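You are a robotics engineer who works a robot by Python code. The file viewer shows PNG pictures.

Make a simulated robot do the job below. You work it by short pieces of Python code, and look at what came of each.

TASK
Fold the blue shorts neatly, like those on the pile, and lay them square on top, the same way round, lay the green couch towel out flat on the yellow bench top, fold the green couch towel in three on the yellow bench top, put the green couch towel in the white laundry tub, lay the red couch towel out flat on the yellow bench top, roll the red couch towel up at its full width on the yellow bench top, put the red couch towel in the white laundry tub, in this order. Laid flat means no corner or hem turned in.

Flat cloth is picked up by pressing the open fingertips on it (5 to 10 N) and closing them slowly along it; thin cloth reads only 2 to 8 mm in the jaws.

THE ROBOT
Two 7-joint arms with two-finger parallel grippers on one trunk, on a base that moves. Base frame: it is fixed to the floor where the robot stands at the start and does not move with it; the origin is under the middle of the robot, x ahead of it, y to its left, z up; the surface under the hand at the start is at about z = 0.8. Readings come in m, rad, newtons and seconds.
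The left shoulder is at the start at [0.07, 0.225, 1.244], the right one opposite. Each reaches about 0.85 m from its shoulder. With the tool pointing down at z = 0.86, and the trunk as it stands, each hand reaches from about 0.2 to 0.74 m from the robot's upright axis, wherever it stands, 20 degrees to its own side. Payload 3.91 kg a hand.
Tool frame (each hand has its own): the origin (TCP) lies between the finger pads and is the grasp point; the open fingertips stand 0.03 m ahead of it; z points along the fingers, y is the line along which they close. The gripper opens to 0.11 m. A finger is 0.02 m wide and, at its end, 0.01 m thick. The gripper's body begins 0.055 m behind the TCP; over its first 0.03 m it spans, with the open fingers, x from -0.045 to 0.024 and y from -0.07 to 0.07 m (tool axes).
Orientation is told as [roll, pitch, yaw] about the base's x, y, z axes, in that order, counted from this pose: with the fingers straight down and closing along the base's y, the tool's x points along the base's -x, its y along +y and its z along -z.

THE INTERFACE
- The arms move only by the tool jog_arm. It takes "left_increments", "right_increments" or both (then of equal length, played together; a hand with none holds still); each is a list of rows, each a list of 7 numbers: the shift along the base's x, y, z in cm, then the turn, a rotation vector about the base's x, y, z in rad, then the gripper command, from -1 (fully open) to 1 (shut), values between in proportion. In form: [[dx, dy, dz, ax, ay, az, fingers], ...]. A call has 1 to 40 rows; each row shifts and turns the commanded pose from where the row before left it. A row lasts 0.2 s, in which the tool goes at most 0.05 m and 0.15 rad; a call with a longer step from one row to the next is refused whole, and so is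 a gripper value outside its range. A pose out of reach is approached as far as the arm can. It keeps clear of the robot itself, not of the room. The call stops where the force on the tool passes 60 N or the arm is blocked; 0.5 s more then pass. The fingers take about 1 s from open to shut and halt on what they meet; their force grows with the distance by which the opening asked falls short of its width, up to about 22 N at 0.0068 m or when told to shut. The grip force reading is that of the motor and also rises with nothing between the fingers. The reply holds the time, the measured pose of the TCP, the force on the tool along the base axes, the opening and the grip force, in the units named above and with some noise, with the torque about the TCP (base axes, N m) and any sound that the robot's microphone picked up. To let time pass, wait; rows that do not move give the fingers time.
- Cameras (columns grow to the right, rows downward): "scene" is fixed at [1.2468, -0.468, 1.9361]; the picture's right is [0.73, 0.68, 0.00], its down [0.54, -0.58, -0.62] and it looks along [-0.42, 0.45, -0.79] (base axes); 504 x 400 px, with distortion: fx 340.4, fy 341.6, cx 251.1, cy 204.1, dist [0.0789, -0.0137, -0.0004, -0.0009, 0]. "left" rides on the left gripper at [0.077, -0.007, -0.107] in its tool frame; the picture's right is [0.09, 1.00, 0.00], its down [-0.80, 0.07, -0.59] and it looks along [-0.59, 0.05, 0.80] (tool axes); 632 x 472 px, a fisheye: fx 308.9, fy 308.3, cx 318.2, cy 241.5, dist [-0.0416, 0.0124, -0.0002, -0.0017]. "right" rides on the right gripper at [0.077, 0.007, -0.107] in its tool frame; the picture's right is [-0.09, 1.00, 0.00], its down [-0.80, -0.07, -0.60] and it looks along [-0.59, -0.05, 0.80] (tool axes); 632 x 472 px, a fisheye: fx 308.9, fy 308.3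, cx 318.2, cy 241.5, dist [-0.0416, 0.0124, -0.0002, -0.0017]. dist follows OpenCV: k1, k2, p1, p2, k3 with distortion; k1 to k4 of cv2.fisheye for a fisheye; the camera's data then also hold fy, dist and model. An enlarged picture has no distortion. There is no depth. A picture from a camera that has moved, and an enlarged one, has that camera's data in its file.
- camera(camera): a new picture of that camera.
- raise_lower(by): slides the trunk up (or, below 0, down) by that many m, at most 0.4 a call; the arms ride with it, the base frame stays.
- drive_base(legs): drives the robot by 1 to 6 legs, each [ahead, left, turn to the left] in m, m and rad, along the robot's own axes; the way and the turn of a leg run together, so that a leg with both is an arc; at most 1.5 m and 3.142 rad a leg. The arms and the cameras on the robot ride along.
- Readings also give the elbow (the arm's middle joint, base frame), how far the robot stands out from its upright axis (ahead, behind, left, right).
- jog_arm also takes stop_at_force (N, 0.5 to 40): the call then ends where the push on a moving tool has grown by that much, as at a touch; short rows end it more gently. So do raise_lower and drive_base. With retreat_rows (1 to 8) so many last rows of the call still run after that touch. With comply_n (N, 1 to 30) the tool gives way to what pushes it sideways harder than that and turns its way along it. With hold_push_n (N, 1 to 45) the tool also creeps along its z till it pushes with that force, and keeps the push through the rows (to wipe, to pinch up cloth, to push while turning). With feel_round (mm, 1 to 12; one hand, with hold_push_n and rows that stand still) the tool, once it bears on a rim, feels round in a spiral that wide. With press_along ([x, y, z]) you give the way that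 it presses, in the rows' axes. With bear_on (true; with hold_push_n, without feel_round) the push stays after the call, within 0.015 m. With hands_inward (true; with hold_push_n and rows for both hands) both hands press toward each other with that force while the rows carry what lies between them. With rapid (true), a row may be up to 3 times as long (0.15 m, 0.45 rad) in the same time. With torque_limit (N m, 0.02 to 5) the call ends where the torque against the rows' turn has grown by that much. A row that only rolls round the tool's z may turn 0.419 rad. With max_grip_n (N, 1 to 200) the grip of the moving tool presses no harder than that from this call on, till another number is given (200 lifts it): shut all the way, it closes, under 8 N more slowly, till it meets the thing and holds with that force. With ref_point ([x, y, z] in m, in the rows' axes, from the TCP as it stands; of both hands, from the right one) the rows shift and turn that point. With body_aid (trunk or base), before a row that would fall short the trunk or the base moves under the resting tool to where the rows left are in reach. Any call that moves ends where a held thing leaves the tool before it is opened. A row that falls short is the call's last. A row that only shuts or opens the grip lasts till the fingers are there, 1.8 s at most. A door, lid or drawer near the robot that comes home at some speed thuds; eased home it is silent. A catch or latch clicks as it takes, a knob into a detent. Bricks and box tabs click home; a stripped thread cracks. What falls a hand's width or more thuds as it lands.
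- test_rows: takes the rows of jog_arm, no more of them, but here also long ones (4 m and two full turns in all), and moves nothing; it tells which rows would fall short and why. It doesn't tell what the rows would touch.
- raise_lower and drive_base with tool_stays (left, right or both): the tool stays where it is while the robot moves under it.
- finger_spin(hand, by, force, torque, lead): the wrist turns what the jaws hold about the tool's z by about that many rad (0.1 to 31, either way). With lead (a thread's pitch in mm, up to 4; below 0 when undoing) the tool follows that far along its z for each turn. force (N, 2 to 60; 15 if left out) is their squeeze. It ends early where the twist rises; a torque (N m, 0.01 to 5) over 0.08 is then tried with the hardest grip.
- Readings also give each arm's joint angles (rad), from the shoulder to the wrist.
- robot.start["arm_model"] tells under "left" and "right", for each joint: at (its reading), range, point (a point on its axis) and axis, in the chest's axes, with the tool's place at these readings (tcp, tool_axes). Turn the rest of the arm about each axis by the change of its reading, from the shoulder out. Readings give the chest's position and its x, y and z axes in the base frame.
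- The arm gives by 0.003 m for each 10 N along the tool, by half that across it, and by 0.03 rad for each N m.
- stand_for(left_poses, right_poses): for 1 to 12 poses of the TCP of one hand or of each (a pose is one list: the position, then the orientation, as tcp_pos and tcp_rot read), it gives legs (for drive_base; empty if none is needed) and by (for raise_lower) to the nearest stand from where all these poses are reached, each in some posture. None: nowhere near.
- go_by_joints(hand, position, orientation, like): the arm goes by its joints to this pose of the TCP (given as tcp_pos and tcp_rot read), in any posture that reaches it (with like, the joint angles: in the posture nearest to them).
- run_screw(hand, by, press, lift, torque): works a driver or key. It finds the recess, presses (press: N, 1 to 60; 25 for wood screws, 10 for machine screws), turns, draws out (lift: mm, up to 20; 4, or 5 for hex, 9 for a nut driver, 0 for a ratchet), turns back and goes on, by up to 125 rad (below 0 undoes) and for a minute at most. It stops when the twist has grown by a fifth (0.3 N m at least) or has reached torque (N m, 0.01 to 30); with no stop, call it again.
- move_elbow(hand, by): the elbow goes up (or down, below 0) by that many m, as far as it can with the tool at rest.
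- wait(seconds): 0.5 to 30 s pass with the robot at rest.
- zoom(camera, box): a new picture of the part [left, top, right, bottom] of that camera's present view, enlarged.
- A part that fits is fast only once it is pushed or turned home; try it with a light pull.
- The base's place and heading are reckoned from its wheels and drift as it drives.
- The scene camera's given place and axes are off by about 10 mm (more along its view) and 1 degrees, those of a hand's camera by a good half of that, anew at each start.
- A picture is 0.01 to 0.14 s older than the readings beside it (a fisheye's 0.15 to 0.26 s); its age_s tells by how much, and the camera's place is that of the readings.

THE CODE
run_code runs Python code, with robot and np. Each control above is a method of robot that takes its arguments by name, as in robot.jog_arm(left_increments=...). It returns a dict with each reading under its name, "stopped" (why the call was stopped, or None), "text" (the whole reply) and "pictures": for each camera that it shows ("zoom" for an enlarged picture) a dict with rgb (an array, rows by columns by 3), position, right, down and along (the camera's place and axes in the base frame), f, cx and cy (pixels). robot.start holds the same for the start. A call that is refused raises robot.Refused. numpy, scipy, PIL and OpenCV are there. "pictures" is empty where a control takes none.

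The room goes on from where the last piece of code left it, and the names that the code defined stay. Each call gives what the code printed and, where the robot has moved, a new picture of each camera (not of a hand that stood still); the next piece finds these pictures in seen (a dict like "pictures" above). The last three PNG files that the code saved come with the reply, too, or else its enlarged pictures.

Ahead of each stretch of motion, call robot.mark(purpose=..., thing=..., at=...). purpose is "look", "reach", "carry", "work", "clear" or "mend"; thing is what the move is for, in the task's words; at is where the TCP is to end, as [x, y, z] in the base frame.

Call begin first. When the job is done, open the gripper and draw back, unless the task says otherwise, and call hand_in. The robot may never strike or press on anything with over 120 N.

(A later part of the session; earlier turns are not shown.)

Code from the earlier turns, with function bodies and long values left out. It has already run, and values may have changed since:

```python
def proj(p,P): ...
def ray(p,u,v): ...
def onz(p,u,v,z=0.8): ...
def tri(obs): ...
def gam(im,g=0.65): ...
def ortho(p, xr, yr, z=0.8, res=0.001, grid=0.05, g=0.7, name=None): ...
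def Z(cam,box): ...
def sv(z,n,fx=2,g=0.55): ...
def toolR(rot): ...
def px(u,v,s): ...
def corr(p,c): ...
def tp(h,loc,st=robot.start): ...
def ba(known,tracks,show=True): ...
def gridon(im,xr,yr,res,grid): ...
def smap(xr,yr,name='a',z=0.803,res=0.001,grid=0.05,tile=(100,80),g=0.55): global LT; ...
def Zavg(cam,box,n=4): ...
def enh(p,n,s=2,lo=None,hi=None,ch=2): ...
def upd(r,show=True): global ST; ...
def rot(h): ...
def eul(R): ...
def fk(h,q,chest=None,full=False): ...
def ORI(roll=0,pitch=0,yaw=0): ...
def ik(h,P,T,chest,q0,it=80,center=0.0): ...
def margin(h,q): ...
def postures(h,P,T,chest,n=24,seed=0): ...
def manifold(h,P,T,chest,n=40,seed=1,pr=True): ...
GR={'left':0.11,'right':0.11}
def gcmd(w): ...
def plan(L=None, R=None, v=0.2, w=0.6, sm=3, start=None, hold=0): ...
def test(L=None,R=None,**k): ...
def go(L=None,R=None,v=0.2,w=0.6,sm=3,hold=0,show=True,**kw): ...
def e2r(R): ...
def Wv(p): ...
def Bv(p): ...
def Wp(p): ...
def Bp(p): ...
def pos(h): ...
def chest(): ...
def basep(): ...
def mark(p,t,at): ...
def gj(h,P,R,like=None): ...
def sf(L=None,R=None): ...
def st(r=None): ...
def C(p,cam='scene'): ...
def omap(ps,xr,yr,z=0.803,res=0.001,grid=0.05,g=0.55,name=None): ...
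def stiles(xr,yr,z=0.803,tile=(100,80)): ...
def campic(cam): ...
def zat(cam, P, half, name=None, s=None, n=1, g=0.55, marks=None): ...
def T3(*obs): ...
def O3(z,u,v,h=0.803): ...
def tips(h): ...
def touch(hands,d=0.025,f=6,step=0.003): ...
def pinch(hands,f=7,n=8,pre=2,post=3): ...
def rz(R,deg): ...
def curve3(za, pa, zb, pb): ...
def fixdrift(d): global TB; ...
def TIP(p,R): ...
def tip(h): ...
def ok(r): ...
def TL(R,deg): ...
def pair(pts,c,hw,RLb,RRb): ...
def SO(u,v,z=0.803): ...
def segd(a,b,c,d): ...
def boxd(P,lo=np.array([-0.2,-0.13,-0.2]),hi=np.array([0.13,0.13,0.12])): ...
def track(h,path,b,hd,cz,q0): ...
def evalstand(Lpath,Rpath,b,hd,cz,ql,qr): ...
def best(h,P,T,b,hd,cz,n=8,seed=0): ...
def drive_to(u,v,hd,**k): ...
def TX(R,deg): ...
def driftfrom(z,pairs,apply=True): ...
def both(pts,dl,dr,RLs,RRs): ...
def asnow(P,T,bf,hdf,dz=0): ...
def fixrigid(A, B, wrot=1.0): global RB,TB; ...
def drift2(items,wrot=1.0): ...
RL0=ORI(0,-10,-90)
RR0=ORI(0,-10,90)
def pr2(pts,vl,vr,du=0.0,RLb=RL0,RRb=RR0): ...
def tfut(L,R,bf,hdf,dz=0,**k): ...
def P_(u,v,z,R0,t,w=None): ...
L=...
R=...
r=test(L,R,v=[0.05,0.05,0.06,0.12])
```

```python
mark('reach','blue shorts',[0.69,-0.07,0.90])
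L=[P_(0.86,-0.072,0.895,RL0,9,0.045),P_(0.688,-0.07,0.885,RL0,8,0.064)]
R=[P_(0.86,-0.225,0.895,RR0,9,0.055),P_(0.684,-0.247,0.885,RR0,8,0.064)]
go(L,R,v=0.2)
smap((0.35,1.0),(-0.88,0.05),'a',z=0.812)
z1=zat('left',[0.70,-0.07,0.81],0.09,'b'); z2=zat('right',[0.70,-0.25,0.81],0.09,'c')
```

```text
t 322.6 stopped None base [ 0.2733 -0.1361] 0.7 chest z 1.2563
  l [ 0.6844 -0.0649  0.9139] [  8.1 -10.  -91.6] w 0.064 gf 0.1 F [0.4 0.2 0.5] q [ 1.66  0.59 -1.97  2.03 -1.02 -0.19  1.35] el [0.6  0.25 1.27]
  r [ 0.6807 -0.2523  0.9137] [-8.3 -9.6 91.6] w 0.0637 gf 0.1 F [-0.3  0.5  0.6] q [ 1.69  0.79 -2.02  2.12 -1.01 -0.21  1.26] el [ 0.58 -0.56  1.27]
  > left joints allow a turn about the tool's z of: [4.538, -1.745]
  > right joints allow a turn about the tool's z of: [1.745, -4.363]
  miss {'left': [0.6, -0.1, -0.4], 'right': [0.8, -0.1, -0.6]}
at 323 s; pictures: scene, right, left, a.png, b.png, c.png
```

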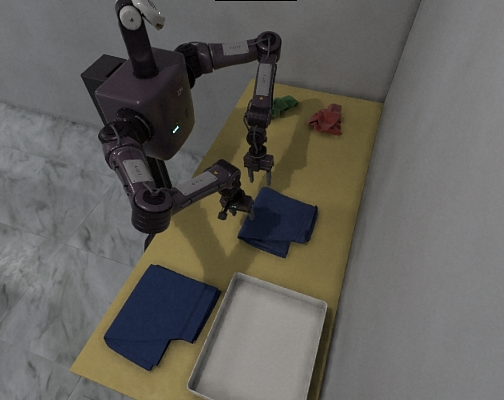

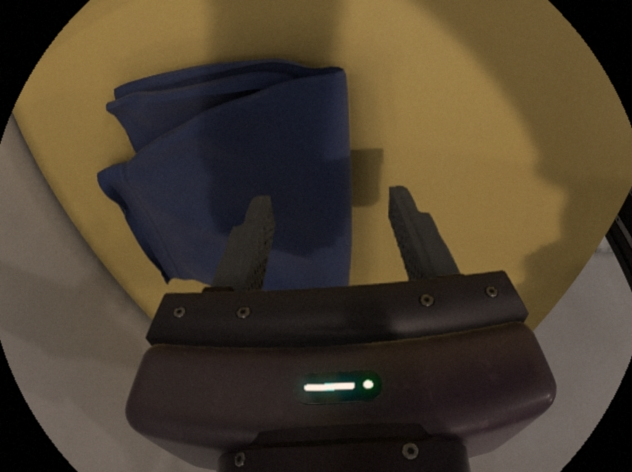

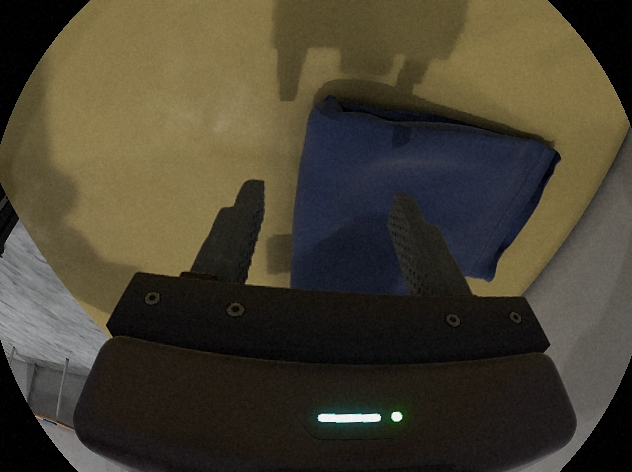

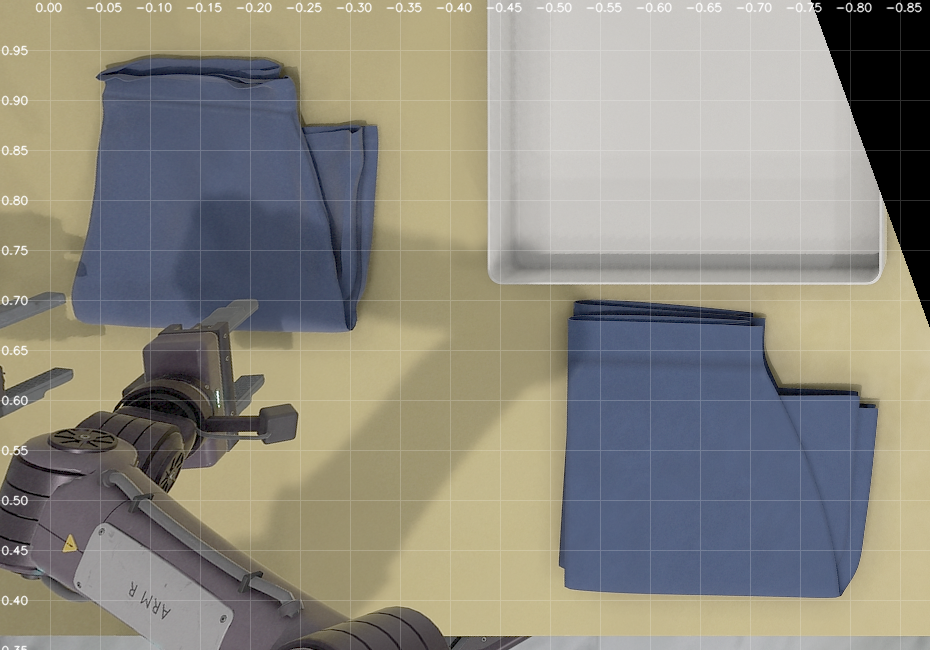

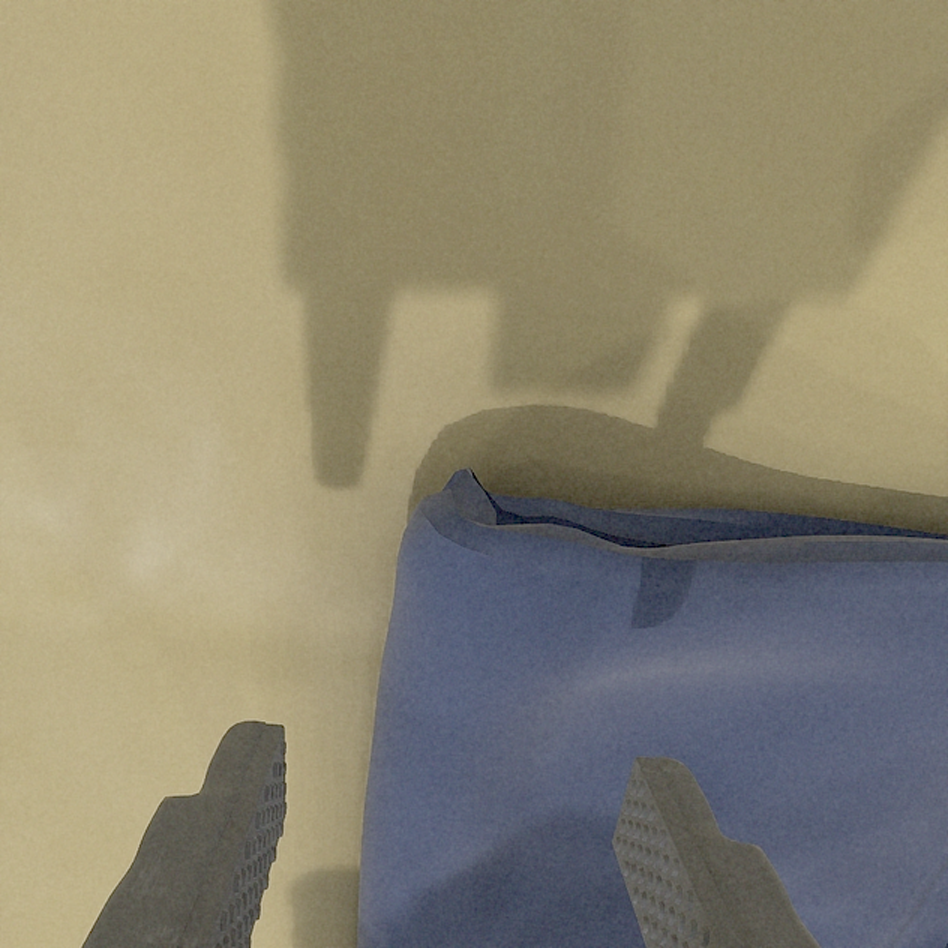

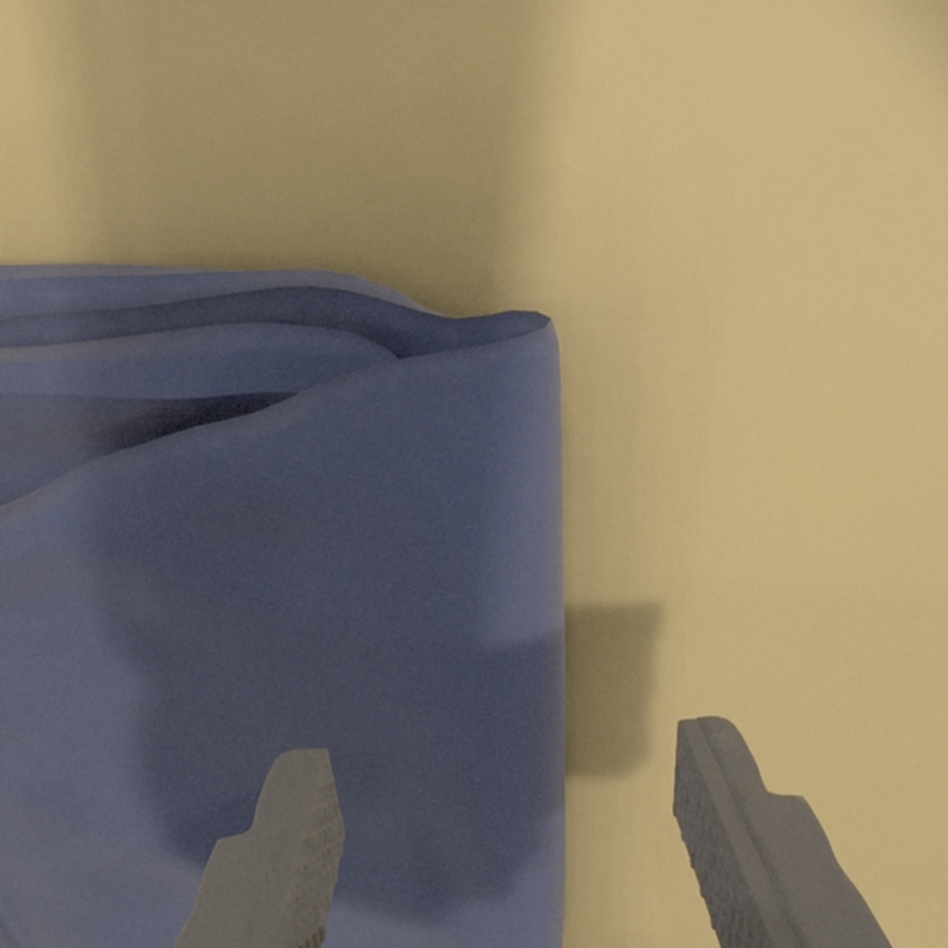

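```python
for p in [(400,550),(383,660),(365,800),(360,900)]: print([O3(z1,*p,h).round(4) for h in(0.81,0.82,0.83)])
for p in [(553,322),(560,400),(565,600),(565,800)]: print([O3(z2,*p,h).round(4) for h in(0.81,0.82)])
z3=zat('scene',[0.69,-0.16,0.86],0.15,'a',n=3,marks=tips('left')+tips('right'))
z4=zat('scene',[0.72,-0.29,0.81],0.06,'b',n=4)
z5=zat('scene',[0.72,-0.52,0.83],0.13,'c',n=4)
```

```text
[array([ 0.685, -0.059,  0.81 ]), array([ 0.6837, -0.0546,  0.82  ]), array([ 0.6825, -0.0502,  0.83  ])]
[array([ 0.6822, -0.0889,  0.81  ]), array([ 0.6811, -0.0829,  0.82  ]), array([ 0.68  , -0.0769,  0.83  ])]
[array([ 0.6788, -0.1379,  0.81  ]), array([ 0.6779, -0.1294,  0.82  ]), array([ 0.6769, -0.1208,  0.83  ])]
[array([ 0.6784, -0.184 ,  0.81  ]), array([ 0.6774, -0.173 ,  0.82  ]), array([ 0.6765, -0.1621,  0.83  ])]
[array([ 0.6787, -0.3034,  0.81  ]), array([ 0.678 , -0.3059,  0.82  ])]
[array([ 0.6775, -0.289 ,  0.81  ]), array([ 0.677 , -0.2923,  0.82  ])]
[array([ 0.6771, -0.2433,  0.81  ]), array([ 0.6765, -0.2489,  0.82  ])]
[array([ 0.6779, -0.1778,  0.81  ]), array([ 0.6773, -0.1866,  0.82  ])]
at 323 s; pictures: a.png, b.png, c.png
```

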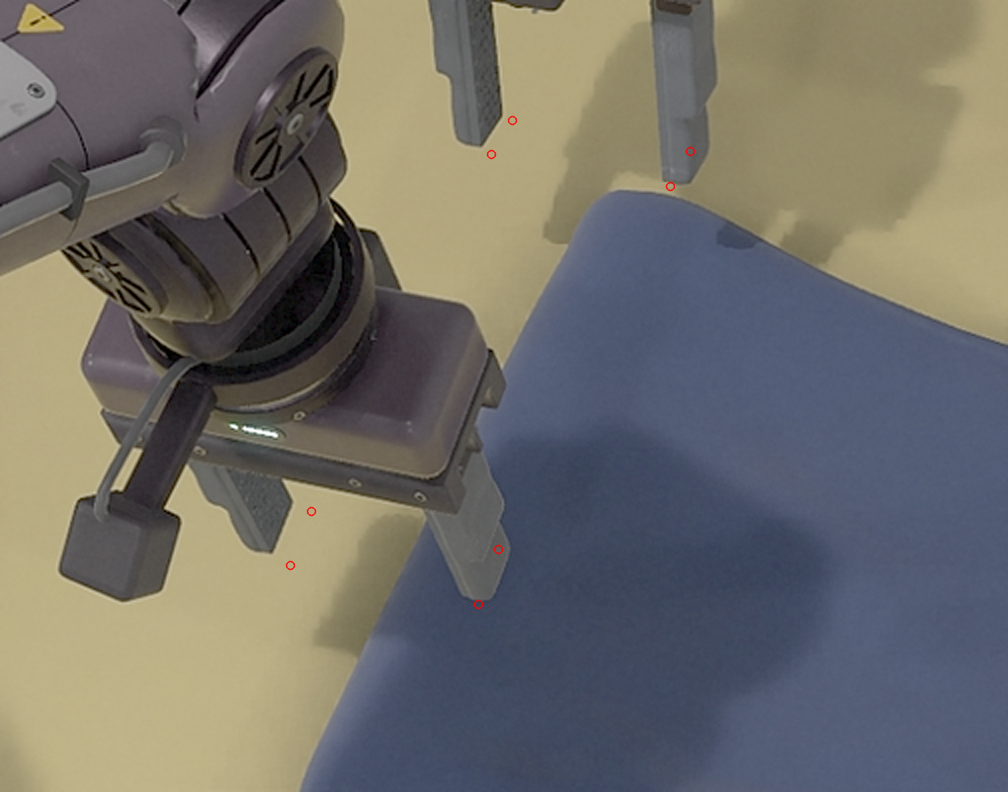

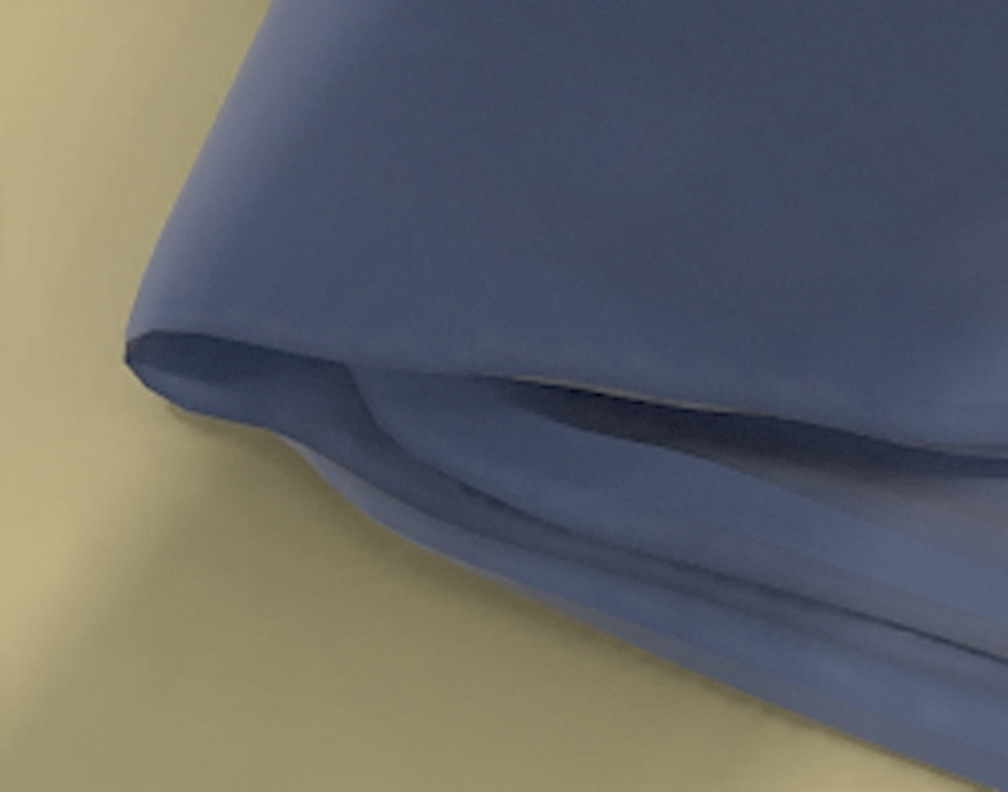

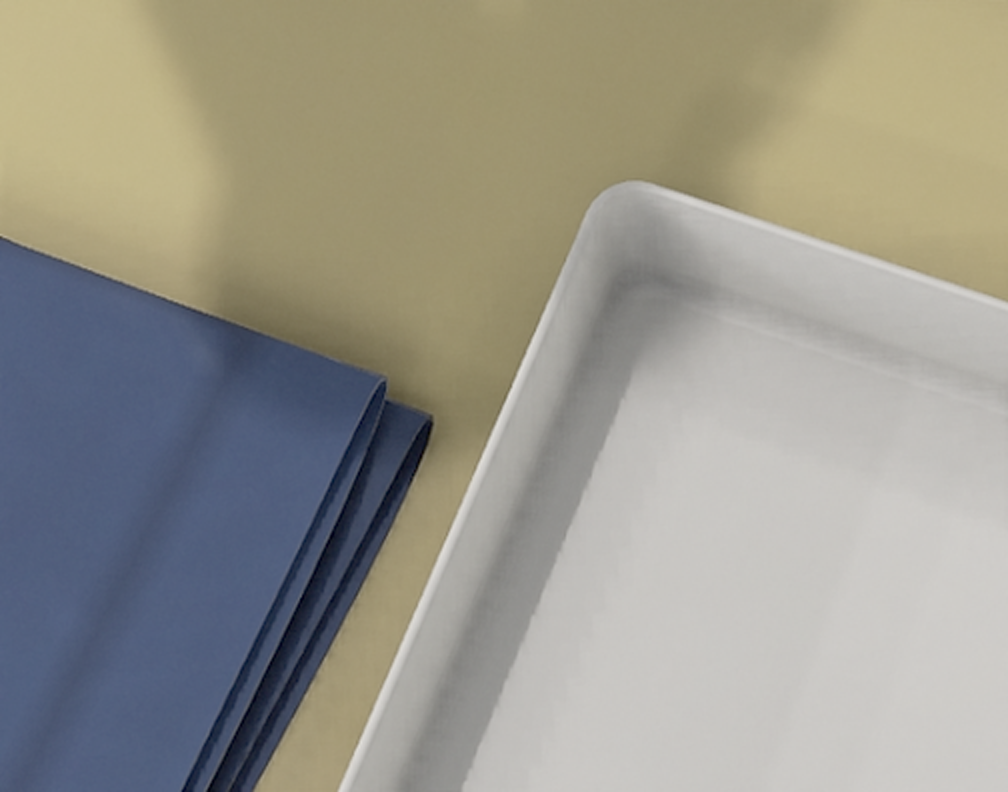

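```python
p0=pos('left').copy()
drift2([(z3,(491,154),(482,146)),(z3,(290,565),(272,553)),(z3,(670,186),(663,181)),(z3,(478,604),(467,597))],wrot=0.0)
d=pos('left')-p0; print(d)
mark('reach','blue shorts',[0.70,-0.075,0.84])
uL=0.681+d[0]-0.007+0.034; uR=0.677+d[0]-0.007+0.034
L=[P_(uL,-0.078,0.85,RL0,10,0.068),P_(uL,-0.078,0.816,RL0,10,0.068)]
R=[P_(uR,-0.243,0.85,RR0,10,0.068),P_(uR,-0.243,0.816,RR0,10,0.068)]
go(L,R,v=[0.15,0.07])
z1=zat('left',tip('left'),0.07,'a'); z2=zat('right',tip('right'),0.07,'b'); z3=zat('scene',[0.72,-0.16,0.82],0.16,'c',n=2)
```

```text
[[-0.0041  0.0024  0.    ]
 [-0.0071  0.0025 -0.    ]
 [-0.0028  0.0013 -0.    ]
 [-0.0043  0.0014 -0.    ]]
turn deg -0.0 shift [-0.0046  0.0019]
[-0.0046  0.0019  0.    ]
t 324.0 stopped None base [ 0.2687 -0.1342] 0.7 chest z 1.2556
  l [ 0.6981 -0.0729  0.8452] [ 10.   -9.9 -91.9] w 0.0671 gf 0.0 F [ 0.9 -0.4  1.3] q [ 1.53  0.51 -2.05  1.86 -0.87 -0.29  1.24] el [0.61 0.23 1.23]
  r [ 0.6937 -0.2482  0.8455] [-9.9 -9.8 91.5] w 0.0679 gf 0.0 F [ 0.1 -0.2  1.4] q [ 1.55  0.72 -2.1   1.96 -0.84 -0.3   1.13] el [ 0.58 -0.54  1.24]
  > left joints allow a turn about the tool's z of: [4.538, -1.92]
  > right joints allow a turn about the tool's z of: [2.094, -4.363]
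  miss {'left': [-0.2, -0.1, 0.1], 'right': [-0.6, 0.0, 0.4]}
at 324 s; pictures: scene, right, left, a.png, b.png, c.png
```

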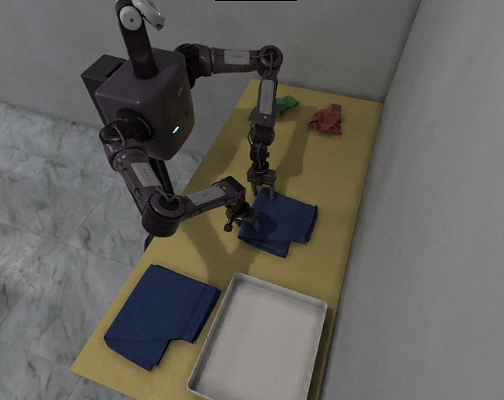

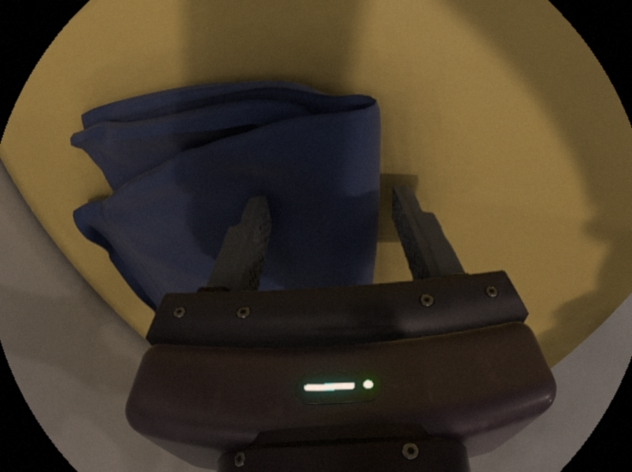

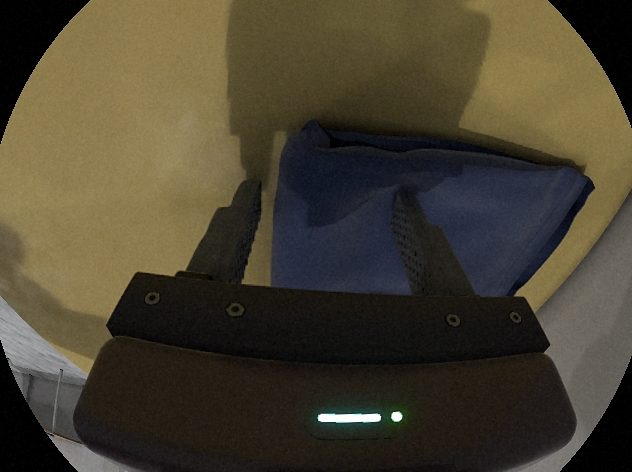

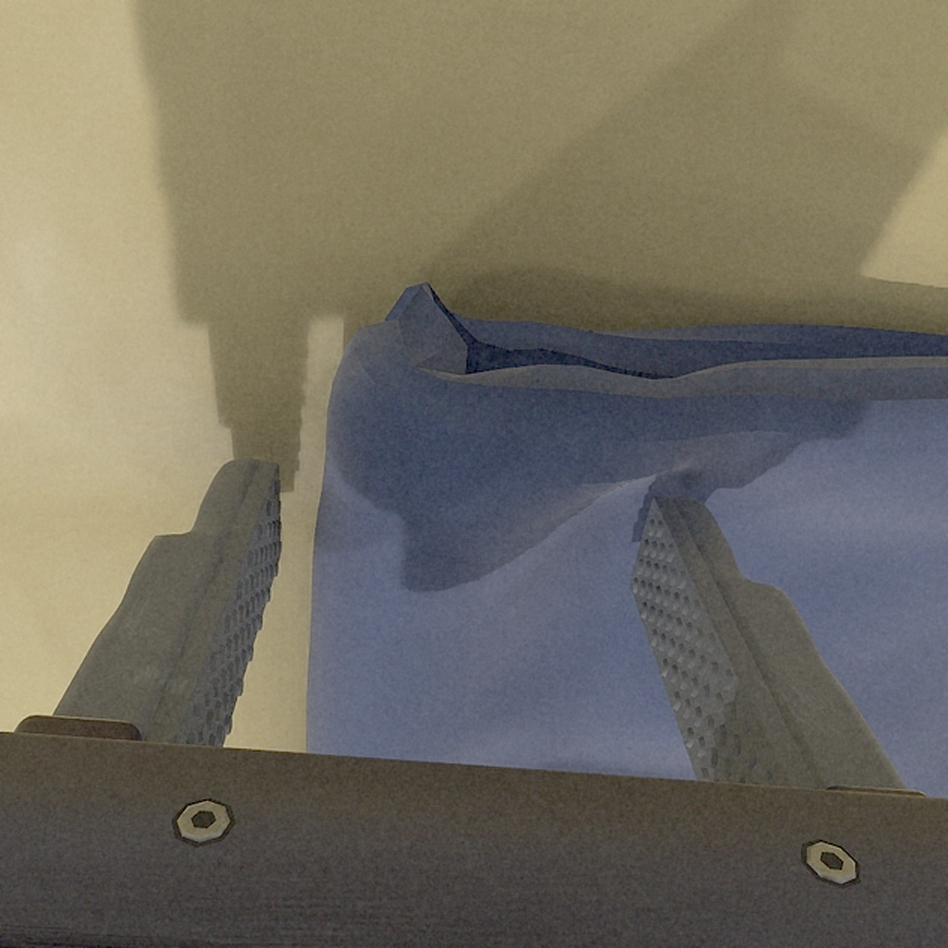

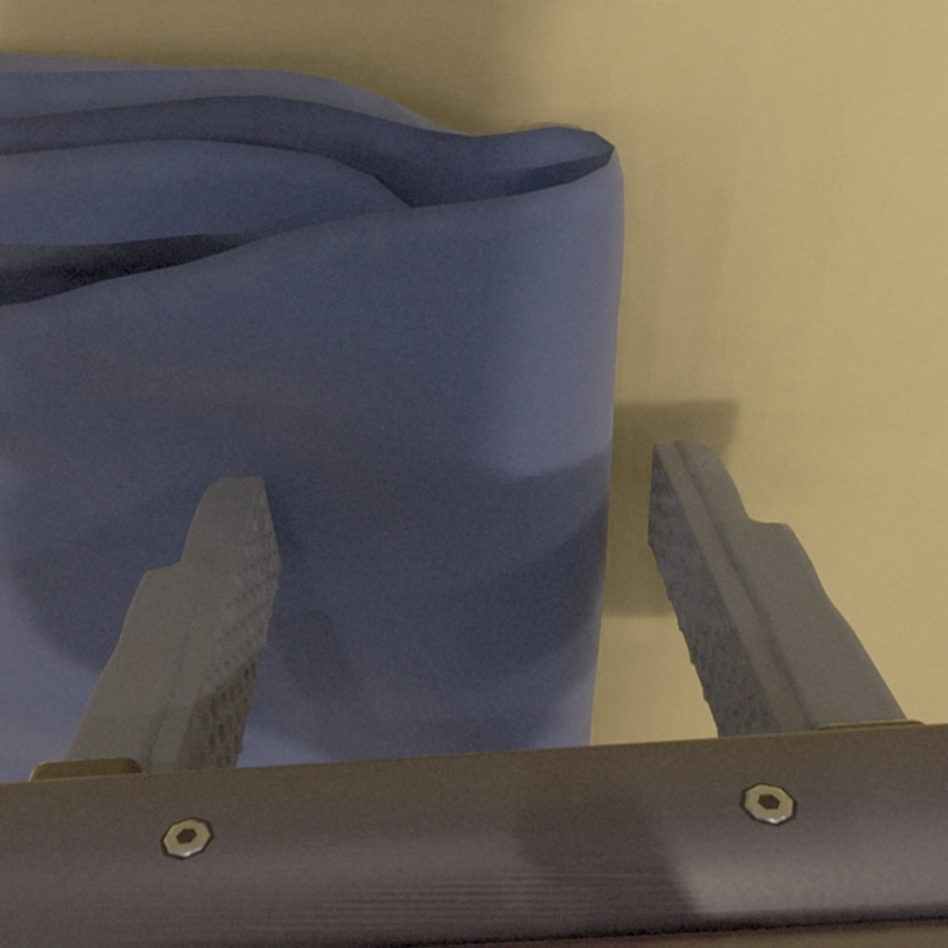

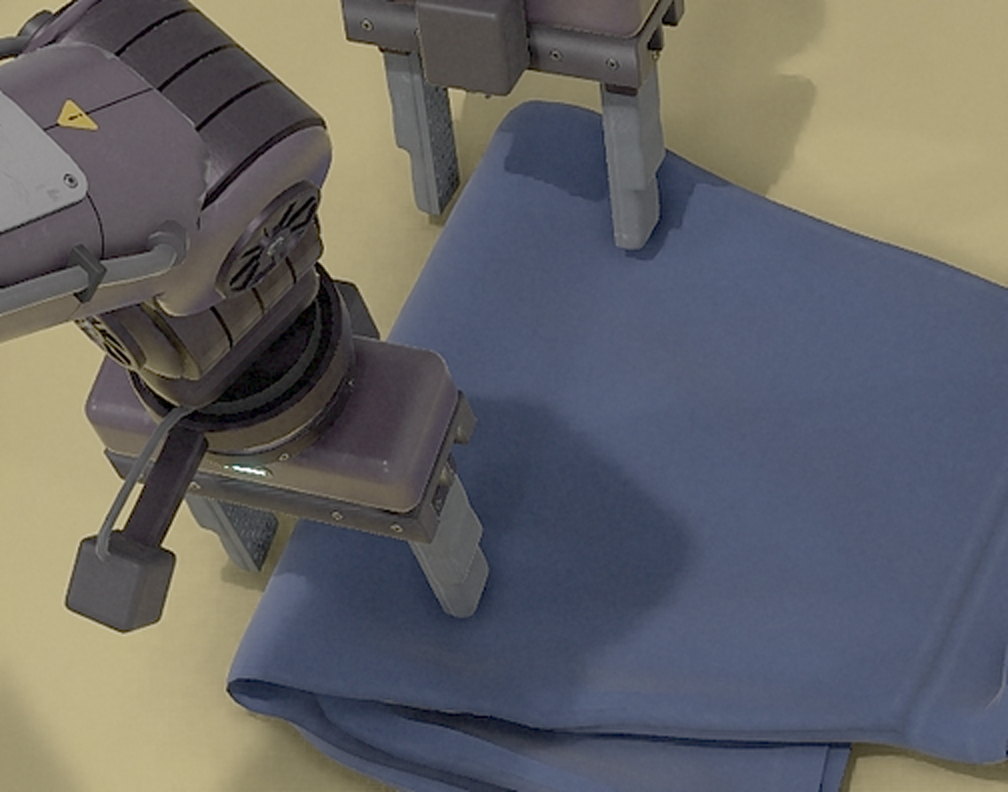

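```python
r=upd(robot.camera(camera='scene'),show=False) if False else None
st(); print(GR)
```

```text
t 324.0 stopped None base [ 0.2687 -0.1342] 0.7 chest z 1.2556
  l [ 0.6981 -0.0729  0.8452] [ 10.   -9.9 -91.9] w 0.0671 gf 0.0 F [ 0.9 -0.4  1.3] q [ 1.53  0.51 -2.05  1.86 -0.87 -0.29  1.24] el [0.61 0.23 1.23]
  r [ 0.6937 -0.2482  0.8455] [-9.9 -9.8 91.5] w 0.0679 gf 0.0 F [ 0.1 -0.2  1.4] q [ 1.55  0.72 -2.1   1.96 -0.84 -0.3   1.13] el [ 0.58 -0.54  1.24]
{'left': 0.068, 'right': 0.068}
at 324 s; pictures: none, as the robot has not moved
```

```python
r=pinch(['left','right'],f=7,n=9,pre=3,post=3)
z1=zat('left',tip('left'),0.07,'a'); z2=zat('right',tip('right'),0.07,'b'); z3=zat('scene',[0.76,-0.16,0.82],0.2,'c',n=2)
```

```text
t 329.4 stopped stopped in row 9 (left hand): the held thing left the tool; the commanded pose is now the measured one base [ 0.2687 -0.1342] 0.7 chest z 1.2555
  l [ 0.7013 -0.0768  0.8372] [ 10.8 -10.2 -91.9] w 0.0211 gf 4.2 F [-1.8 -0.1  2.6] q [ 1.5   0.49 -2.05  1.83 -0.85 -0.31  1.22] el [0.61 0.22 1.23]
  r [ 0.6976 -0.245   0.8378] [-10.9 -10.   91.6] w 0.0203 gf 3.5 F [-0.7 -0.1  2.9] q [ 1.52  0.7  -2.09  1.93 -0.81 -0.32  1.12] el [ 0.59 -0.54  1.23]
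  > left_mean force: [0.3, -0.42, 4.16]
  > right_mean force: [-0.48, -0.63, 3.81]
  > left joints allow a turn about the tool's z of: [4.538, -2.094]
  > right joints allow a turn about the tool's z of: [2.094, -4.363]
  > stopped in row 9 (left hand): the held thing left the tool; the commanded pose is now the measured one
at 329 s; pictures: scene, right, left, a.png, b.png, c.png
```

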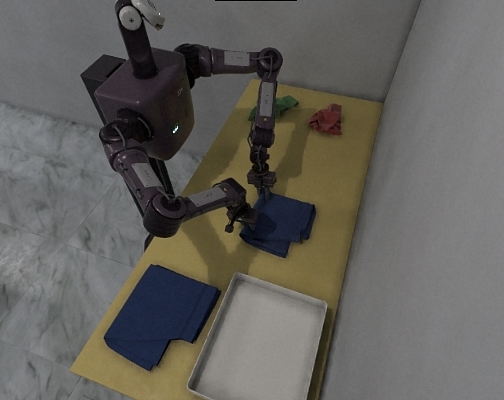

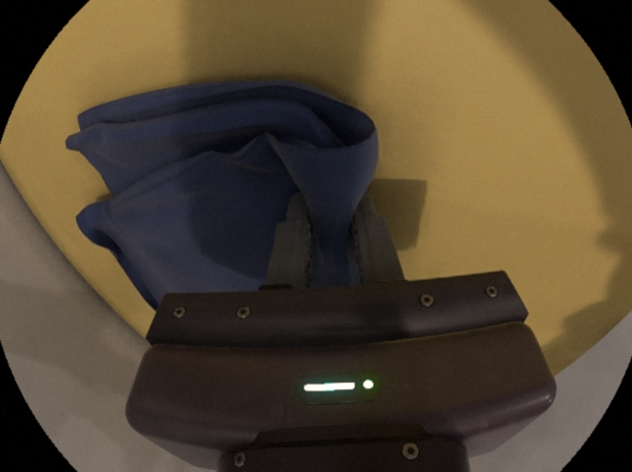

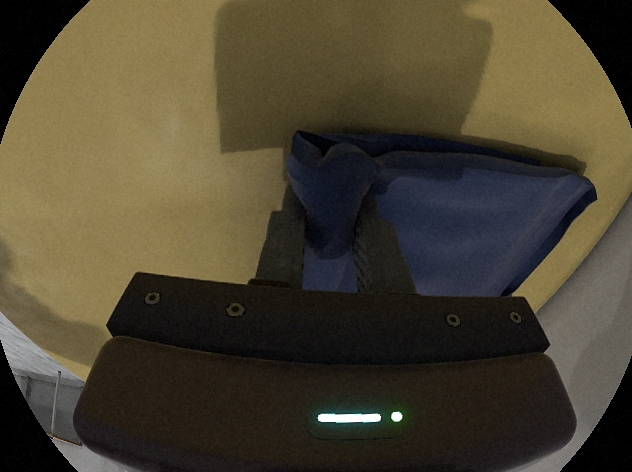

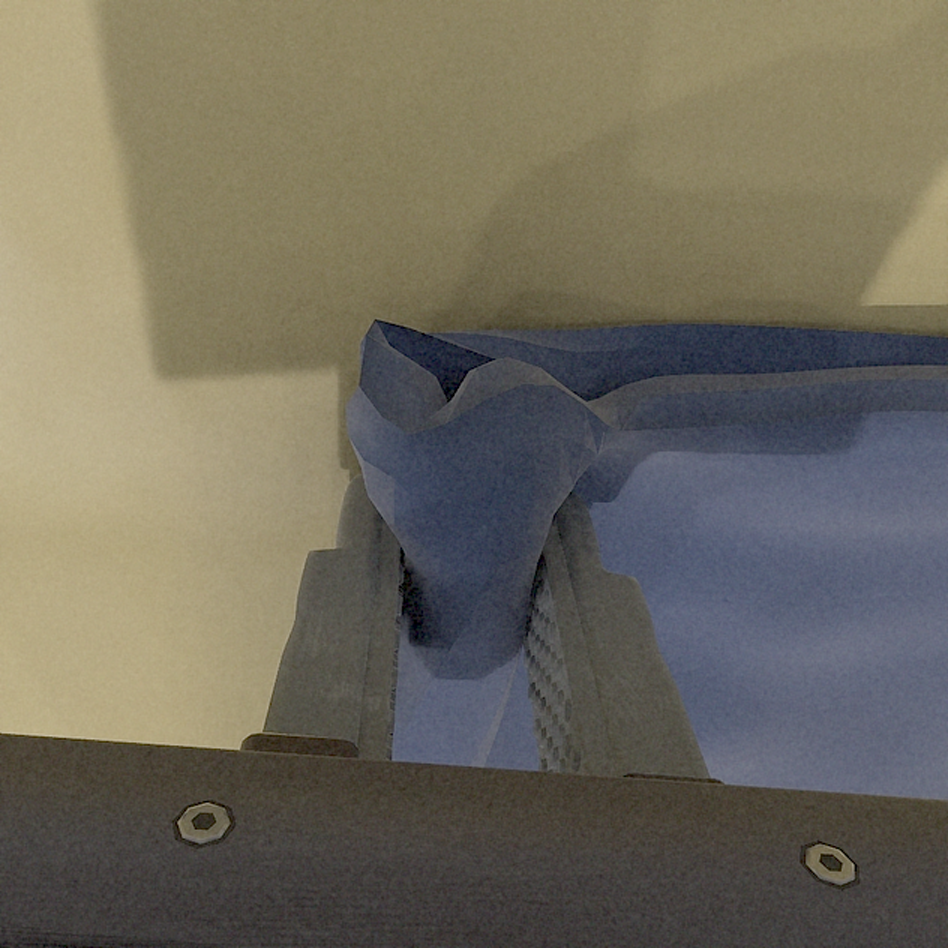

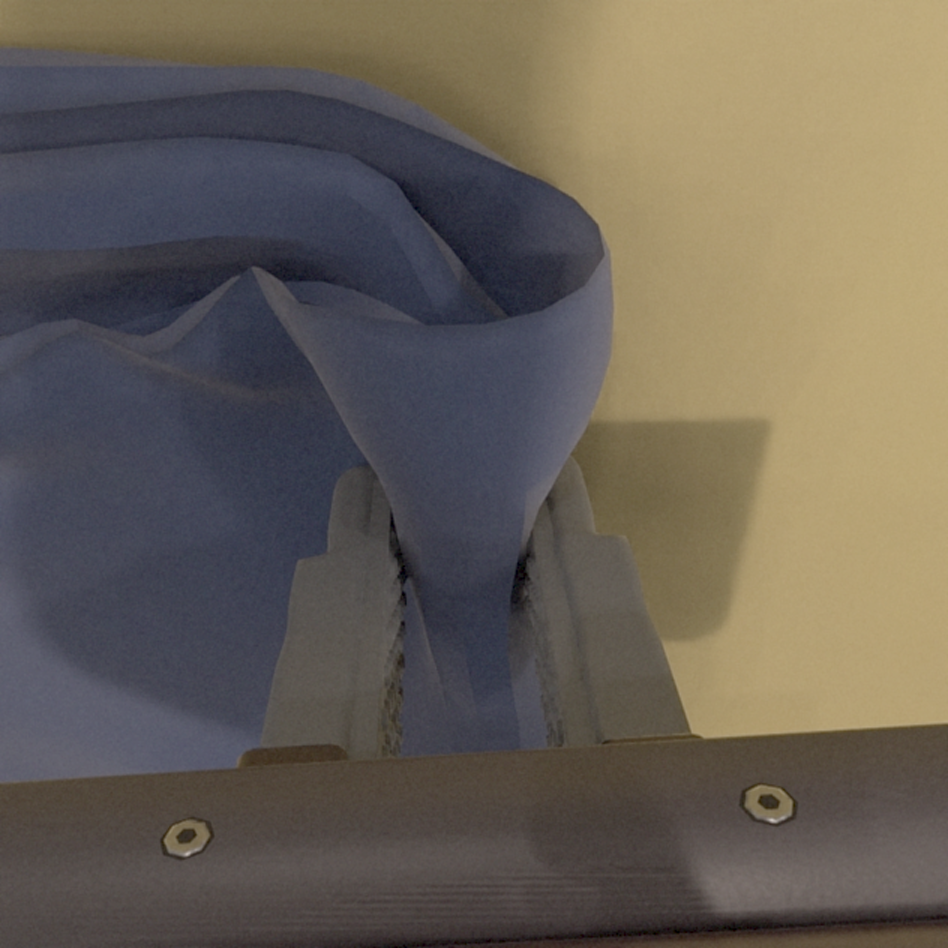

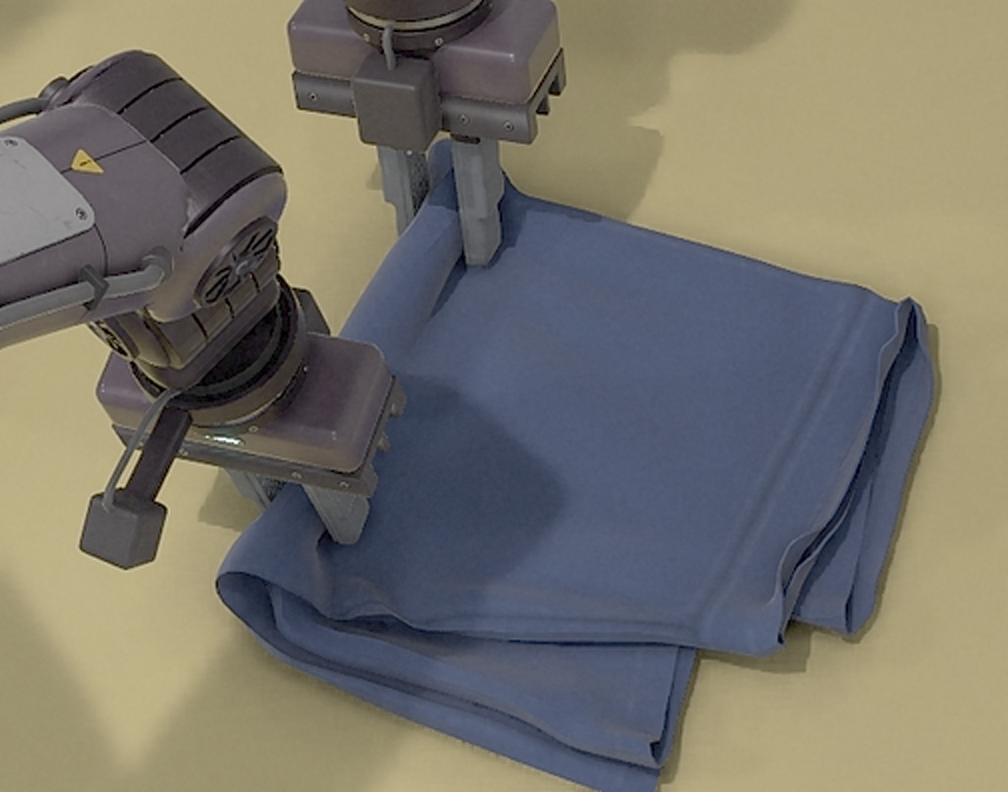

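```python
GR['left']=0.020; GR['right']=0.020
r=pinch(['left','right'],f=7,n=2,pre=1,post=2)
print(tip('left'),tip('right'))
if r['left_grip_force']>15 and r['right_grip_force']>15 if 'left_grip_force' in r else True:
    mark('carry','blue shorts',[0.725,-0.08,0.92])
    tl,tr=tip('left'),tip('right')
    L=[P_(tl[0]+0.006,tl[1],0.84,RL0,11),P_(tl[0]+0.025,tl[1],0.89,RL0,11)]
    R=[P_(tr[0]+0.006,tr[1],0.84,RR0,11),P_(tr[0]+0.025,tr[1],0.89,RR0,11)]
    go(L,R,v=0.1)
z1=zat('left',tip('left')-[0,0,0.03],0.1,'a'); z2=zat('right',tip('right')-[0,0,0.03],0.1,'b'); z3=zat('scene',[0.78,-0.16,0.84],0.2,'c',n=2)
```

```text
t 332.3 stopped None base [ 0.2687 -0.1342] 0.7 chest z 1.2557
  l [ 0.7014 -0.0778  0.8393] [ 10.9 -10.2 -92.2] w 0.0109 gf 22.0 F [-2.1 -0.4  8.1] q [ 1.51  0.49 -2.05  1.83 -0.85 -0.3   1.22] el [0.61 0.22 1.23]
  r [ 0.6982 -0.2447  0.8386] [-11.  -10.   91.6] w 0.0133 gf 19.9 F [-0.3 -1.   7. ] q [ 1.52  0.7  -2.09  1.93 -0.81 -0.32  1.11] el [ 0.59 -0.54  1.23]
  > left_mean force: [-1.76, -0.77, 8.11]
  > right_mean force: [-0.36, -1.22, 7.32]
  > left joints allow a turn about the tool's z of: [4.538, -2.094]
  > right joints allow a turn about the tool's z of: [2.094, -4.363]
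[ 0.7068 -0.0832  0.8103] [ 0.7038 -0.2394  0.8096]
t 334.8 stopped None base [ 0.2687 -0.1342] 0.7 chest z 1.255
  l [ 0.726  -0.0765  0.9145] [ 10.9 -10.2 -91.7] w 0.0088 gf 18.6 F [ 0.5 -0.6 -2.8] q [ 1.66  0.53 -1.96  1.89 -1.   -0.17  1.29] el [0.6  0.23 1.27]
  r [ 0.7217 -0.2451  0.915 ] [-10.5 -10.   92. ] w 0.0117 gf 16.2 F [ 0.7 -0.4  1.2] q [ 1.69  0.74 -2.    1.99 -0.98 -0.17  1.19] el [ 0.58 -0.54  1.27]
  > left joints allow a turn about the tool's z of: [4.538, -1.92]
  > right joints allow a turn about the tool's z of: [1.92, -4.363]
  miss {'left': [-0.2, 1.5, -4.5], 'right': [-1.4, -0.5, -4.0]}
at 335 s; pictures: scene, right, left, a.png, b.png, c.png
```

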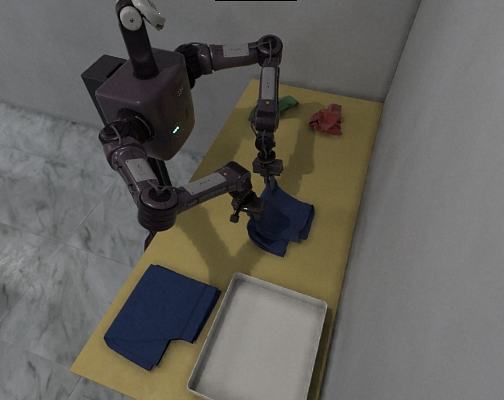

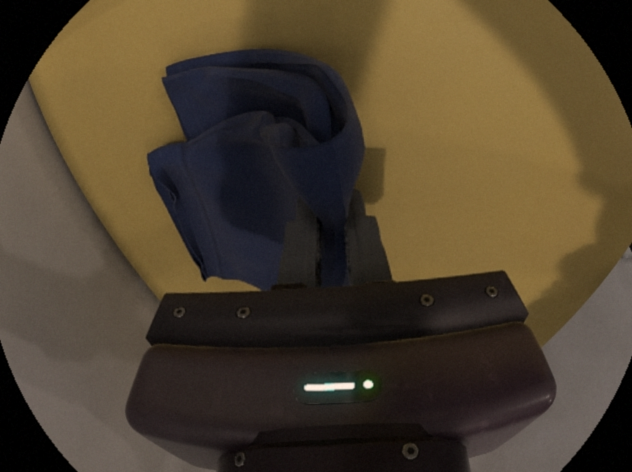

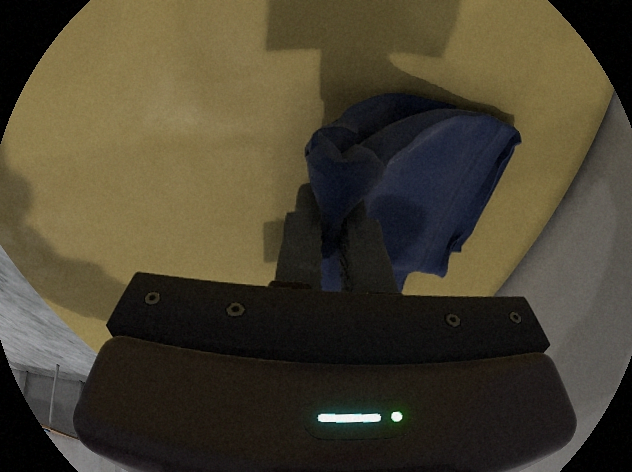

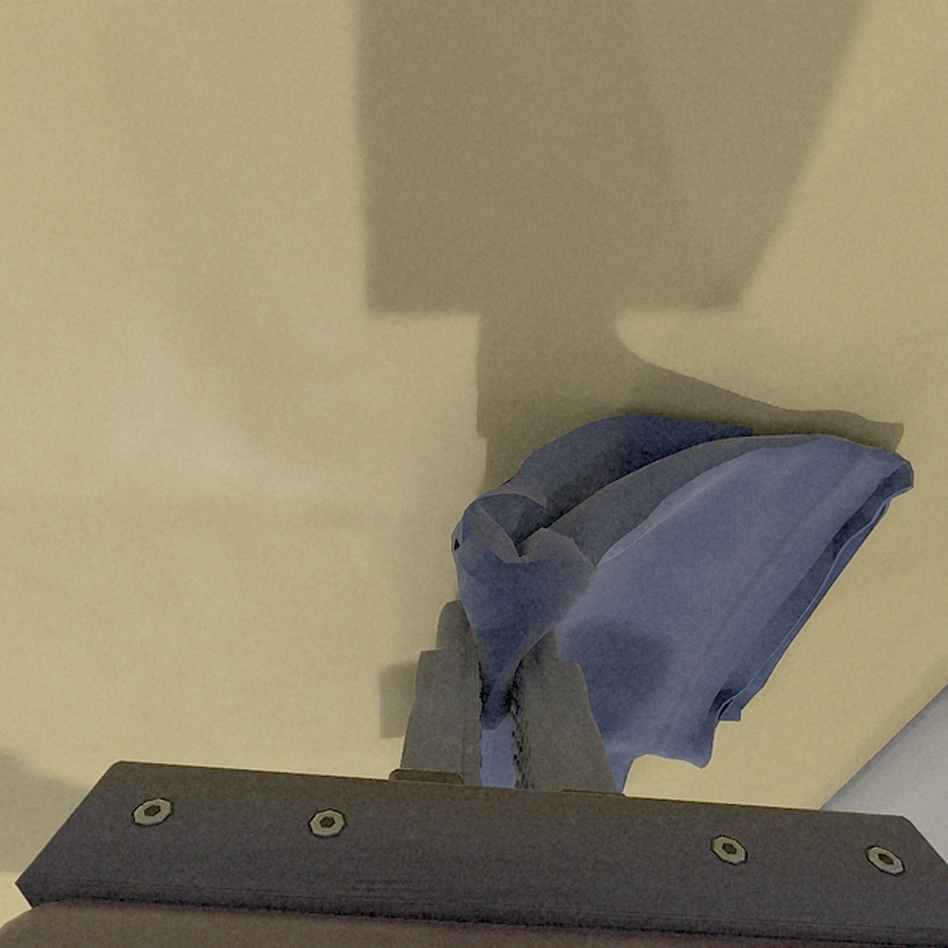

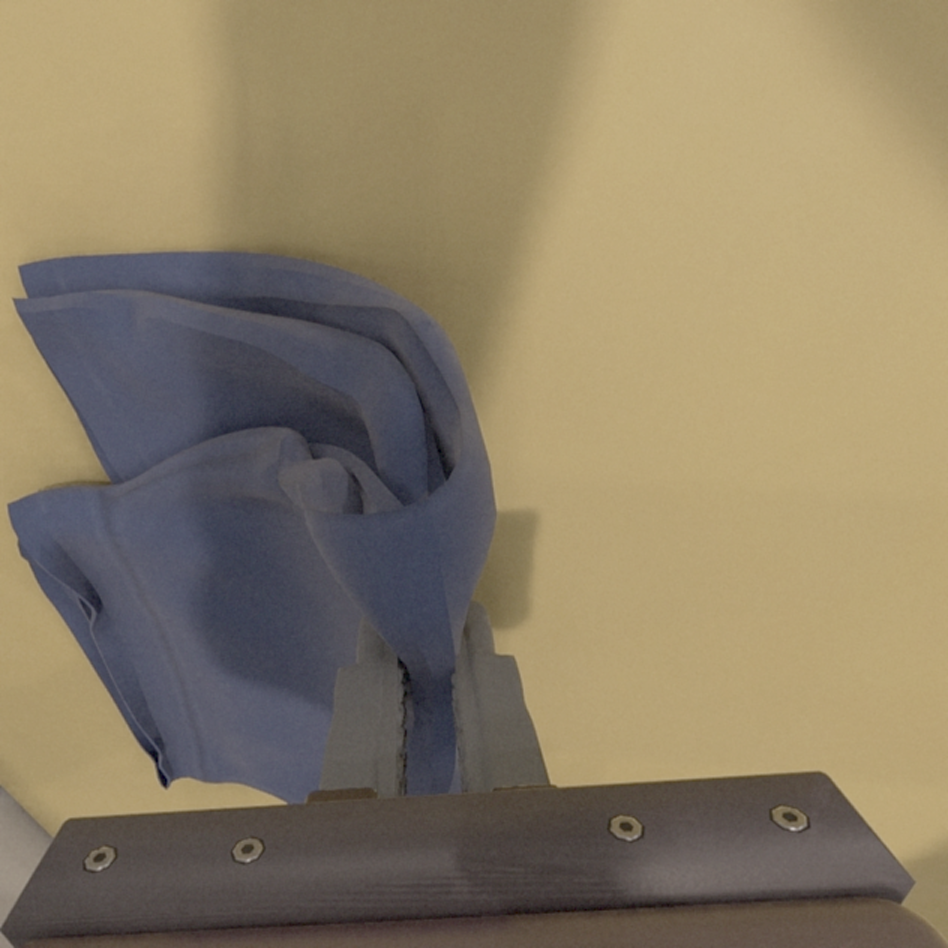

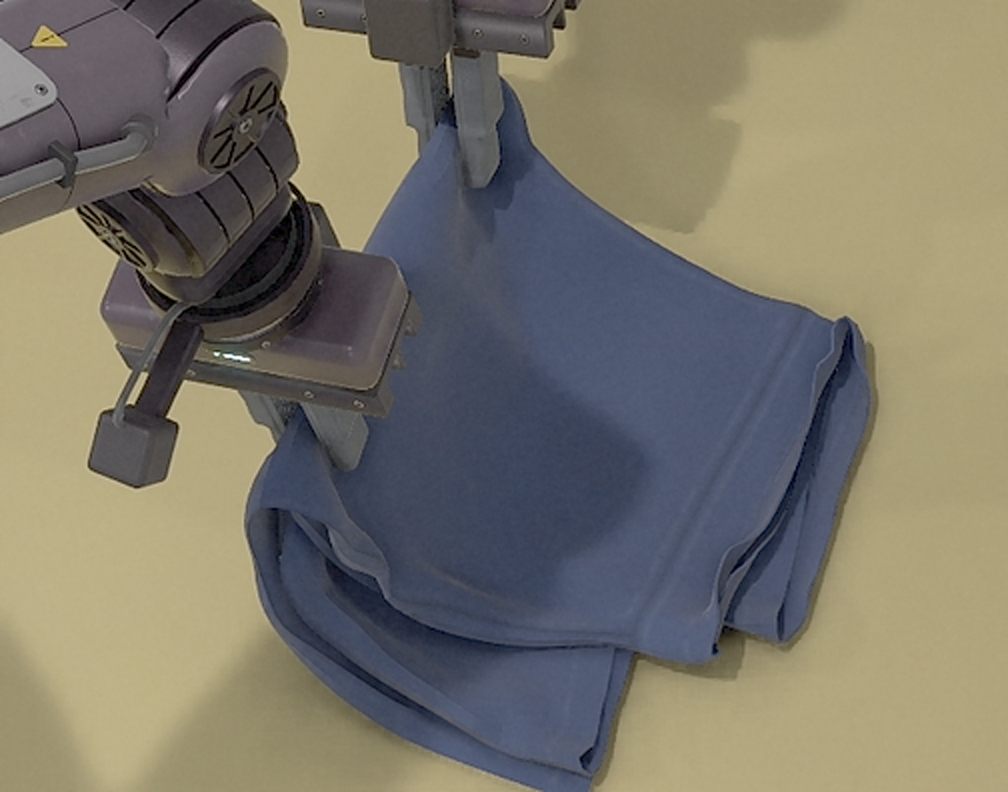

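```python
print(tip('left'),tip('right'))
pts=[(0.67,1.09,12),(0.60,1.01,16),(0.50,0.91,22),(0.445,0.845,28),(0.39,0.85,28),(0.37,0.92,20)]
L,R=pr2(pts,-0.568,-0.725,-0.003)
for bu in (0.04,0.08,0.12):
    print(bu); tfut(L,R,(bu,-0.645),0.7)
```

```text
[ 0.7315 -0.0819  0.8855] [ 0.727  -0.2398  0.8859]
0.04
21 rows: every row is in reach
0.08
20 rows: left hand would fall short: row 20 (row 20: joint 4, 5 at its end (1 is at the shoulder); short by 0.013 m and 0.017 rad; the last pose is in reach with the trunk moved by 0.05 m; with body_aid the robot looks for a place from which the rows are in reach)
right hand would fall short: row 19, 20 (row 19: joint 4, 5 at its end (1 is at the shoulder); short by 0.013 m and 0.017 rad; the last pose is in reach with the trunk moved by 0.05 m; with body_aid the robot looks for a place from which the rows are in reach)
0.12
20 rows: left hand would fall short: row 18, 19, 20 (row 18: the arm would meet the robot's body; short by 0.027 m and 0.035 rad; the last pose is in reach with the trunk moved by 0.1 m; with body_aid the robot looks for a place from which the rows are in reach)
right hand would fall short: row 18, 19, 20 (row 18: the arm would meet the robot's body; short by 0.032 m and 0.052 rad; the last pose is in reach with the trunk moved by 0.1 m; with body_aid the robot looks for a place from which the rows are in reach)
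at 335 s; pictures: scene
```

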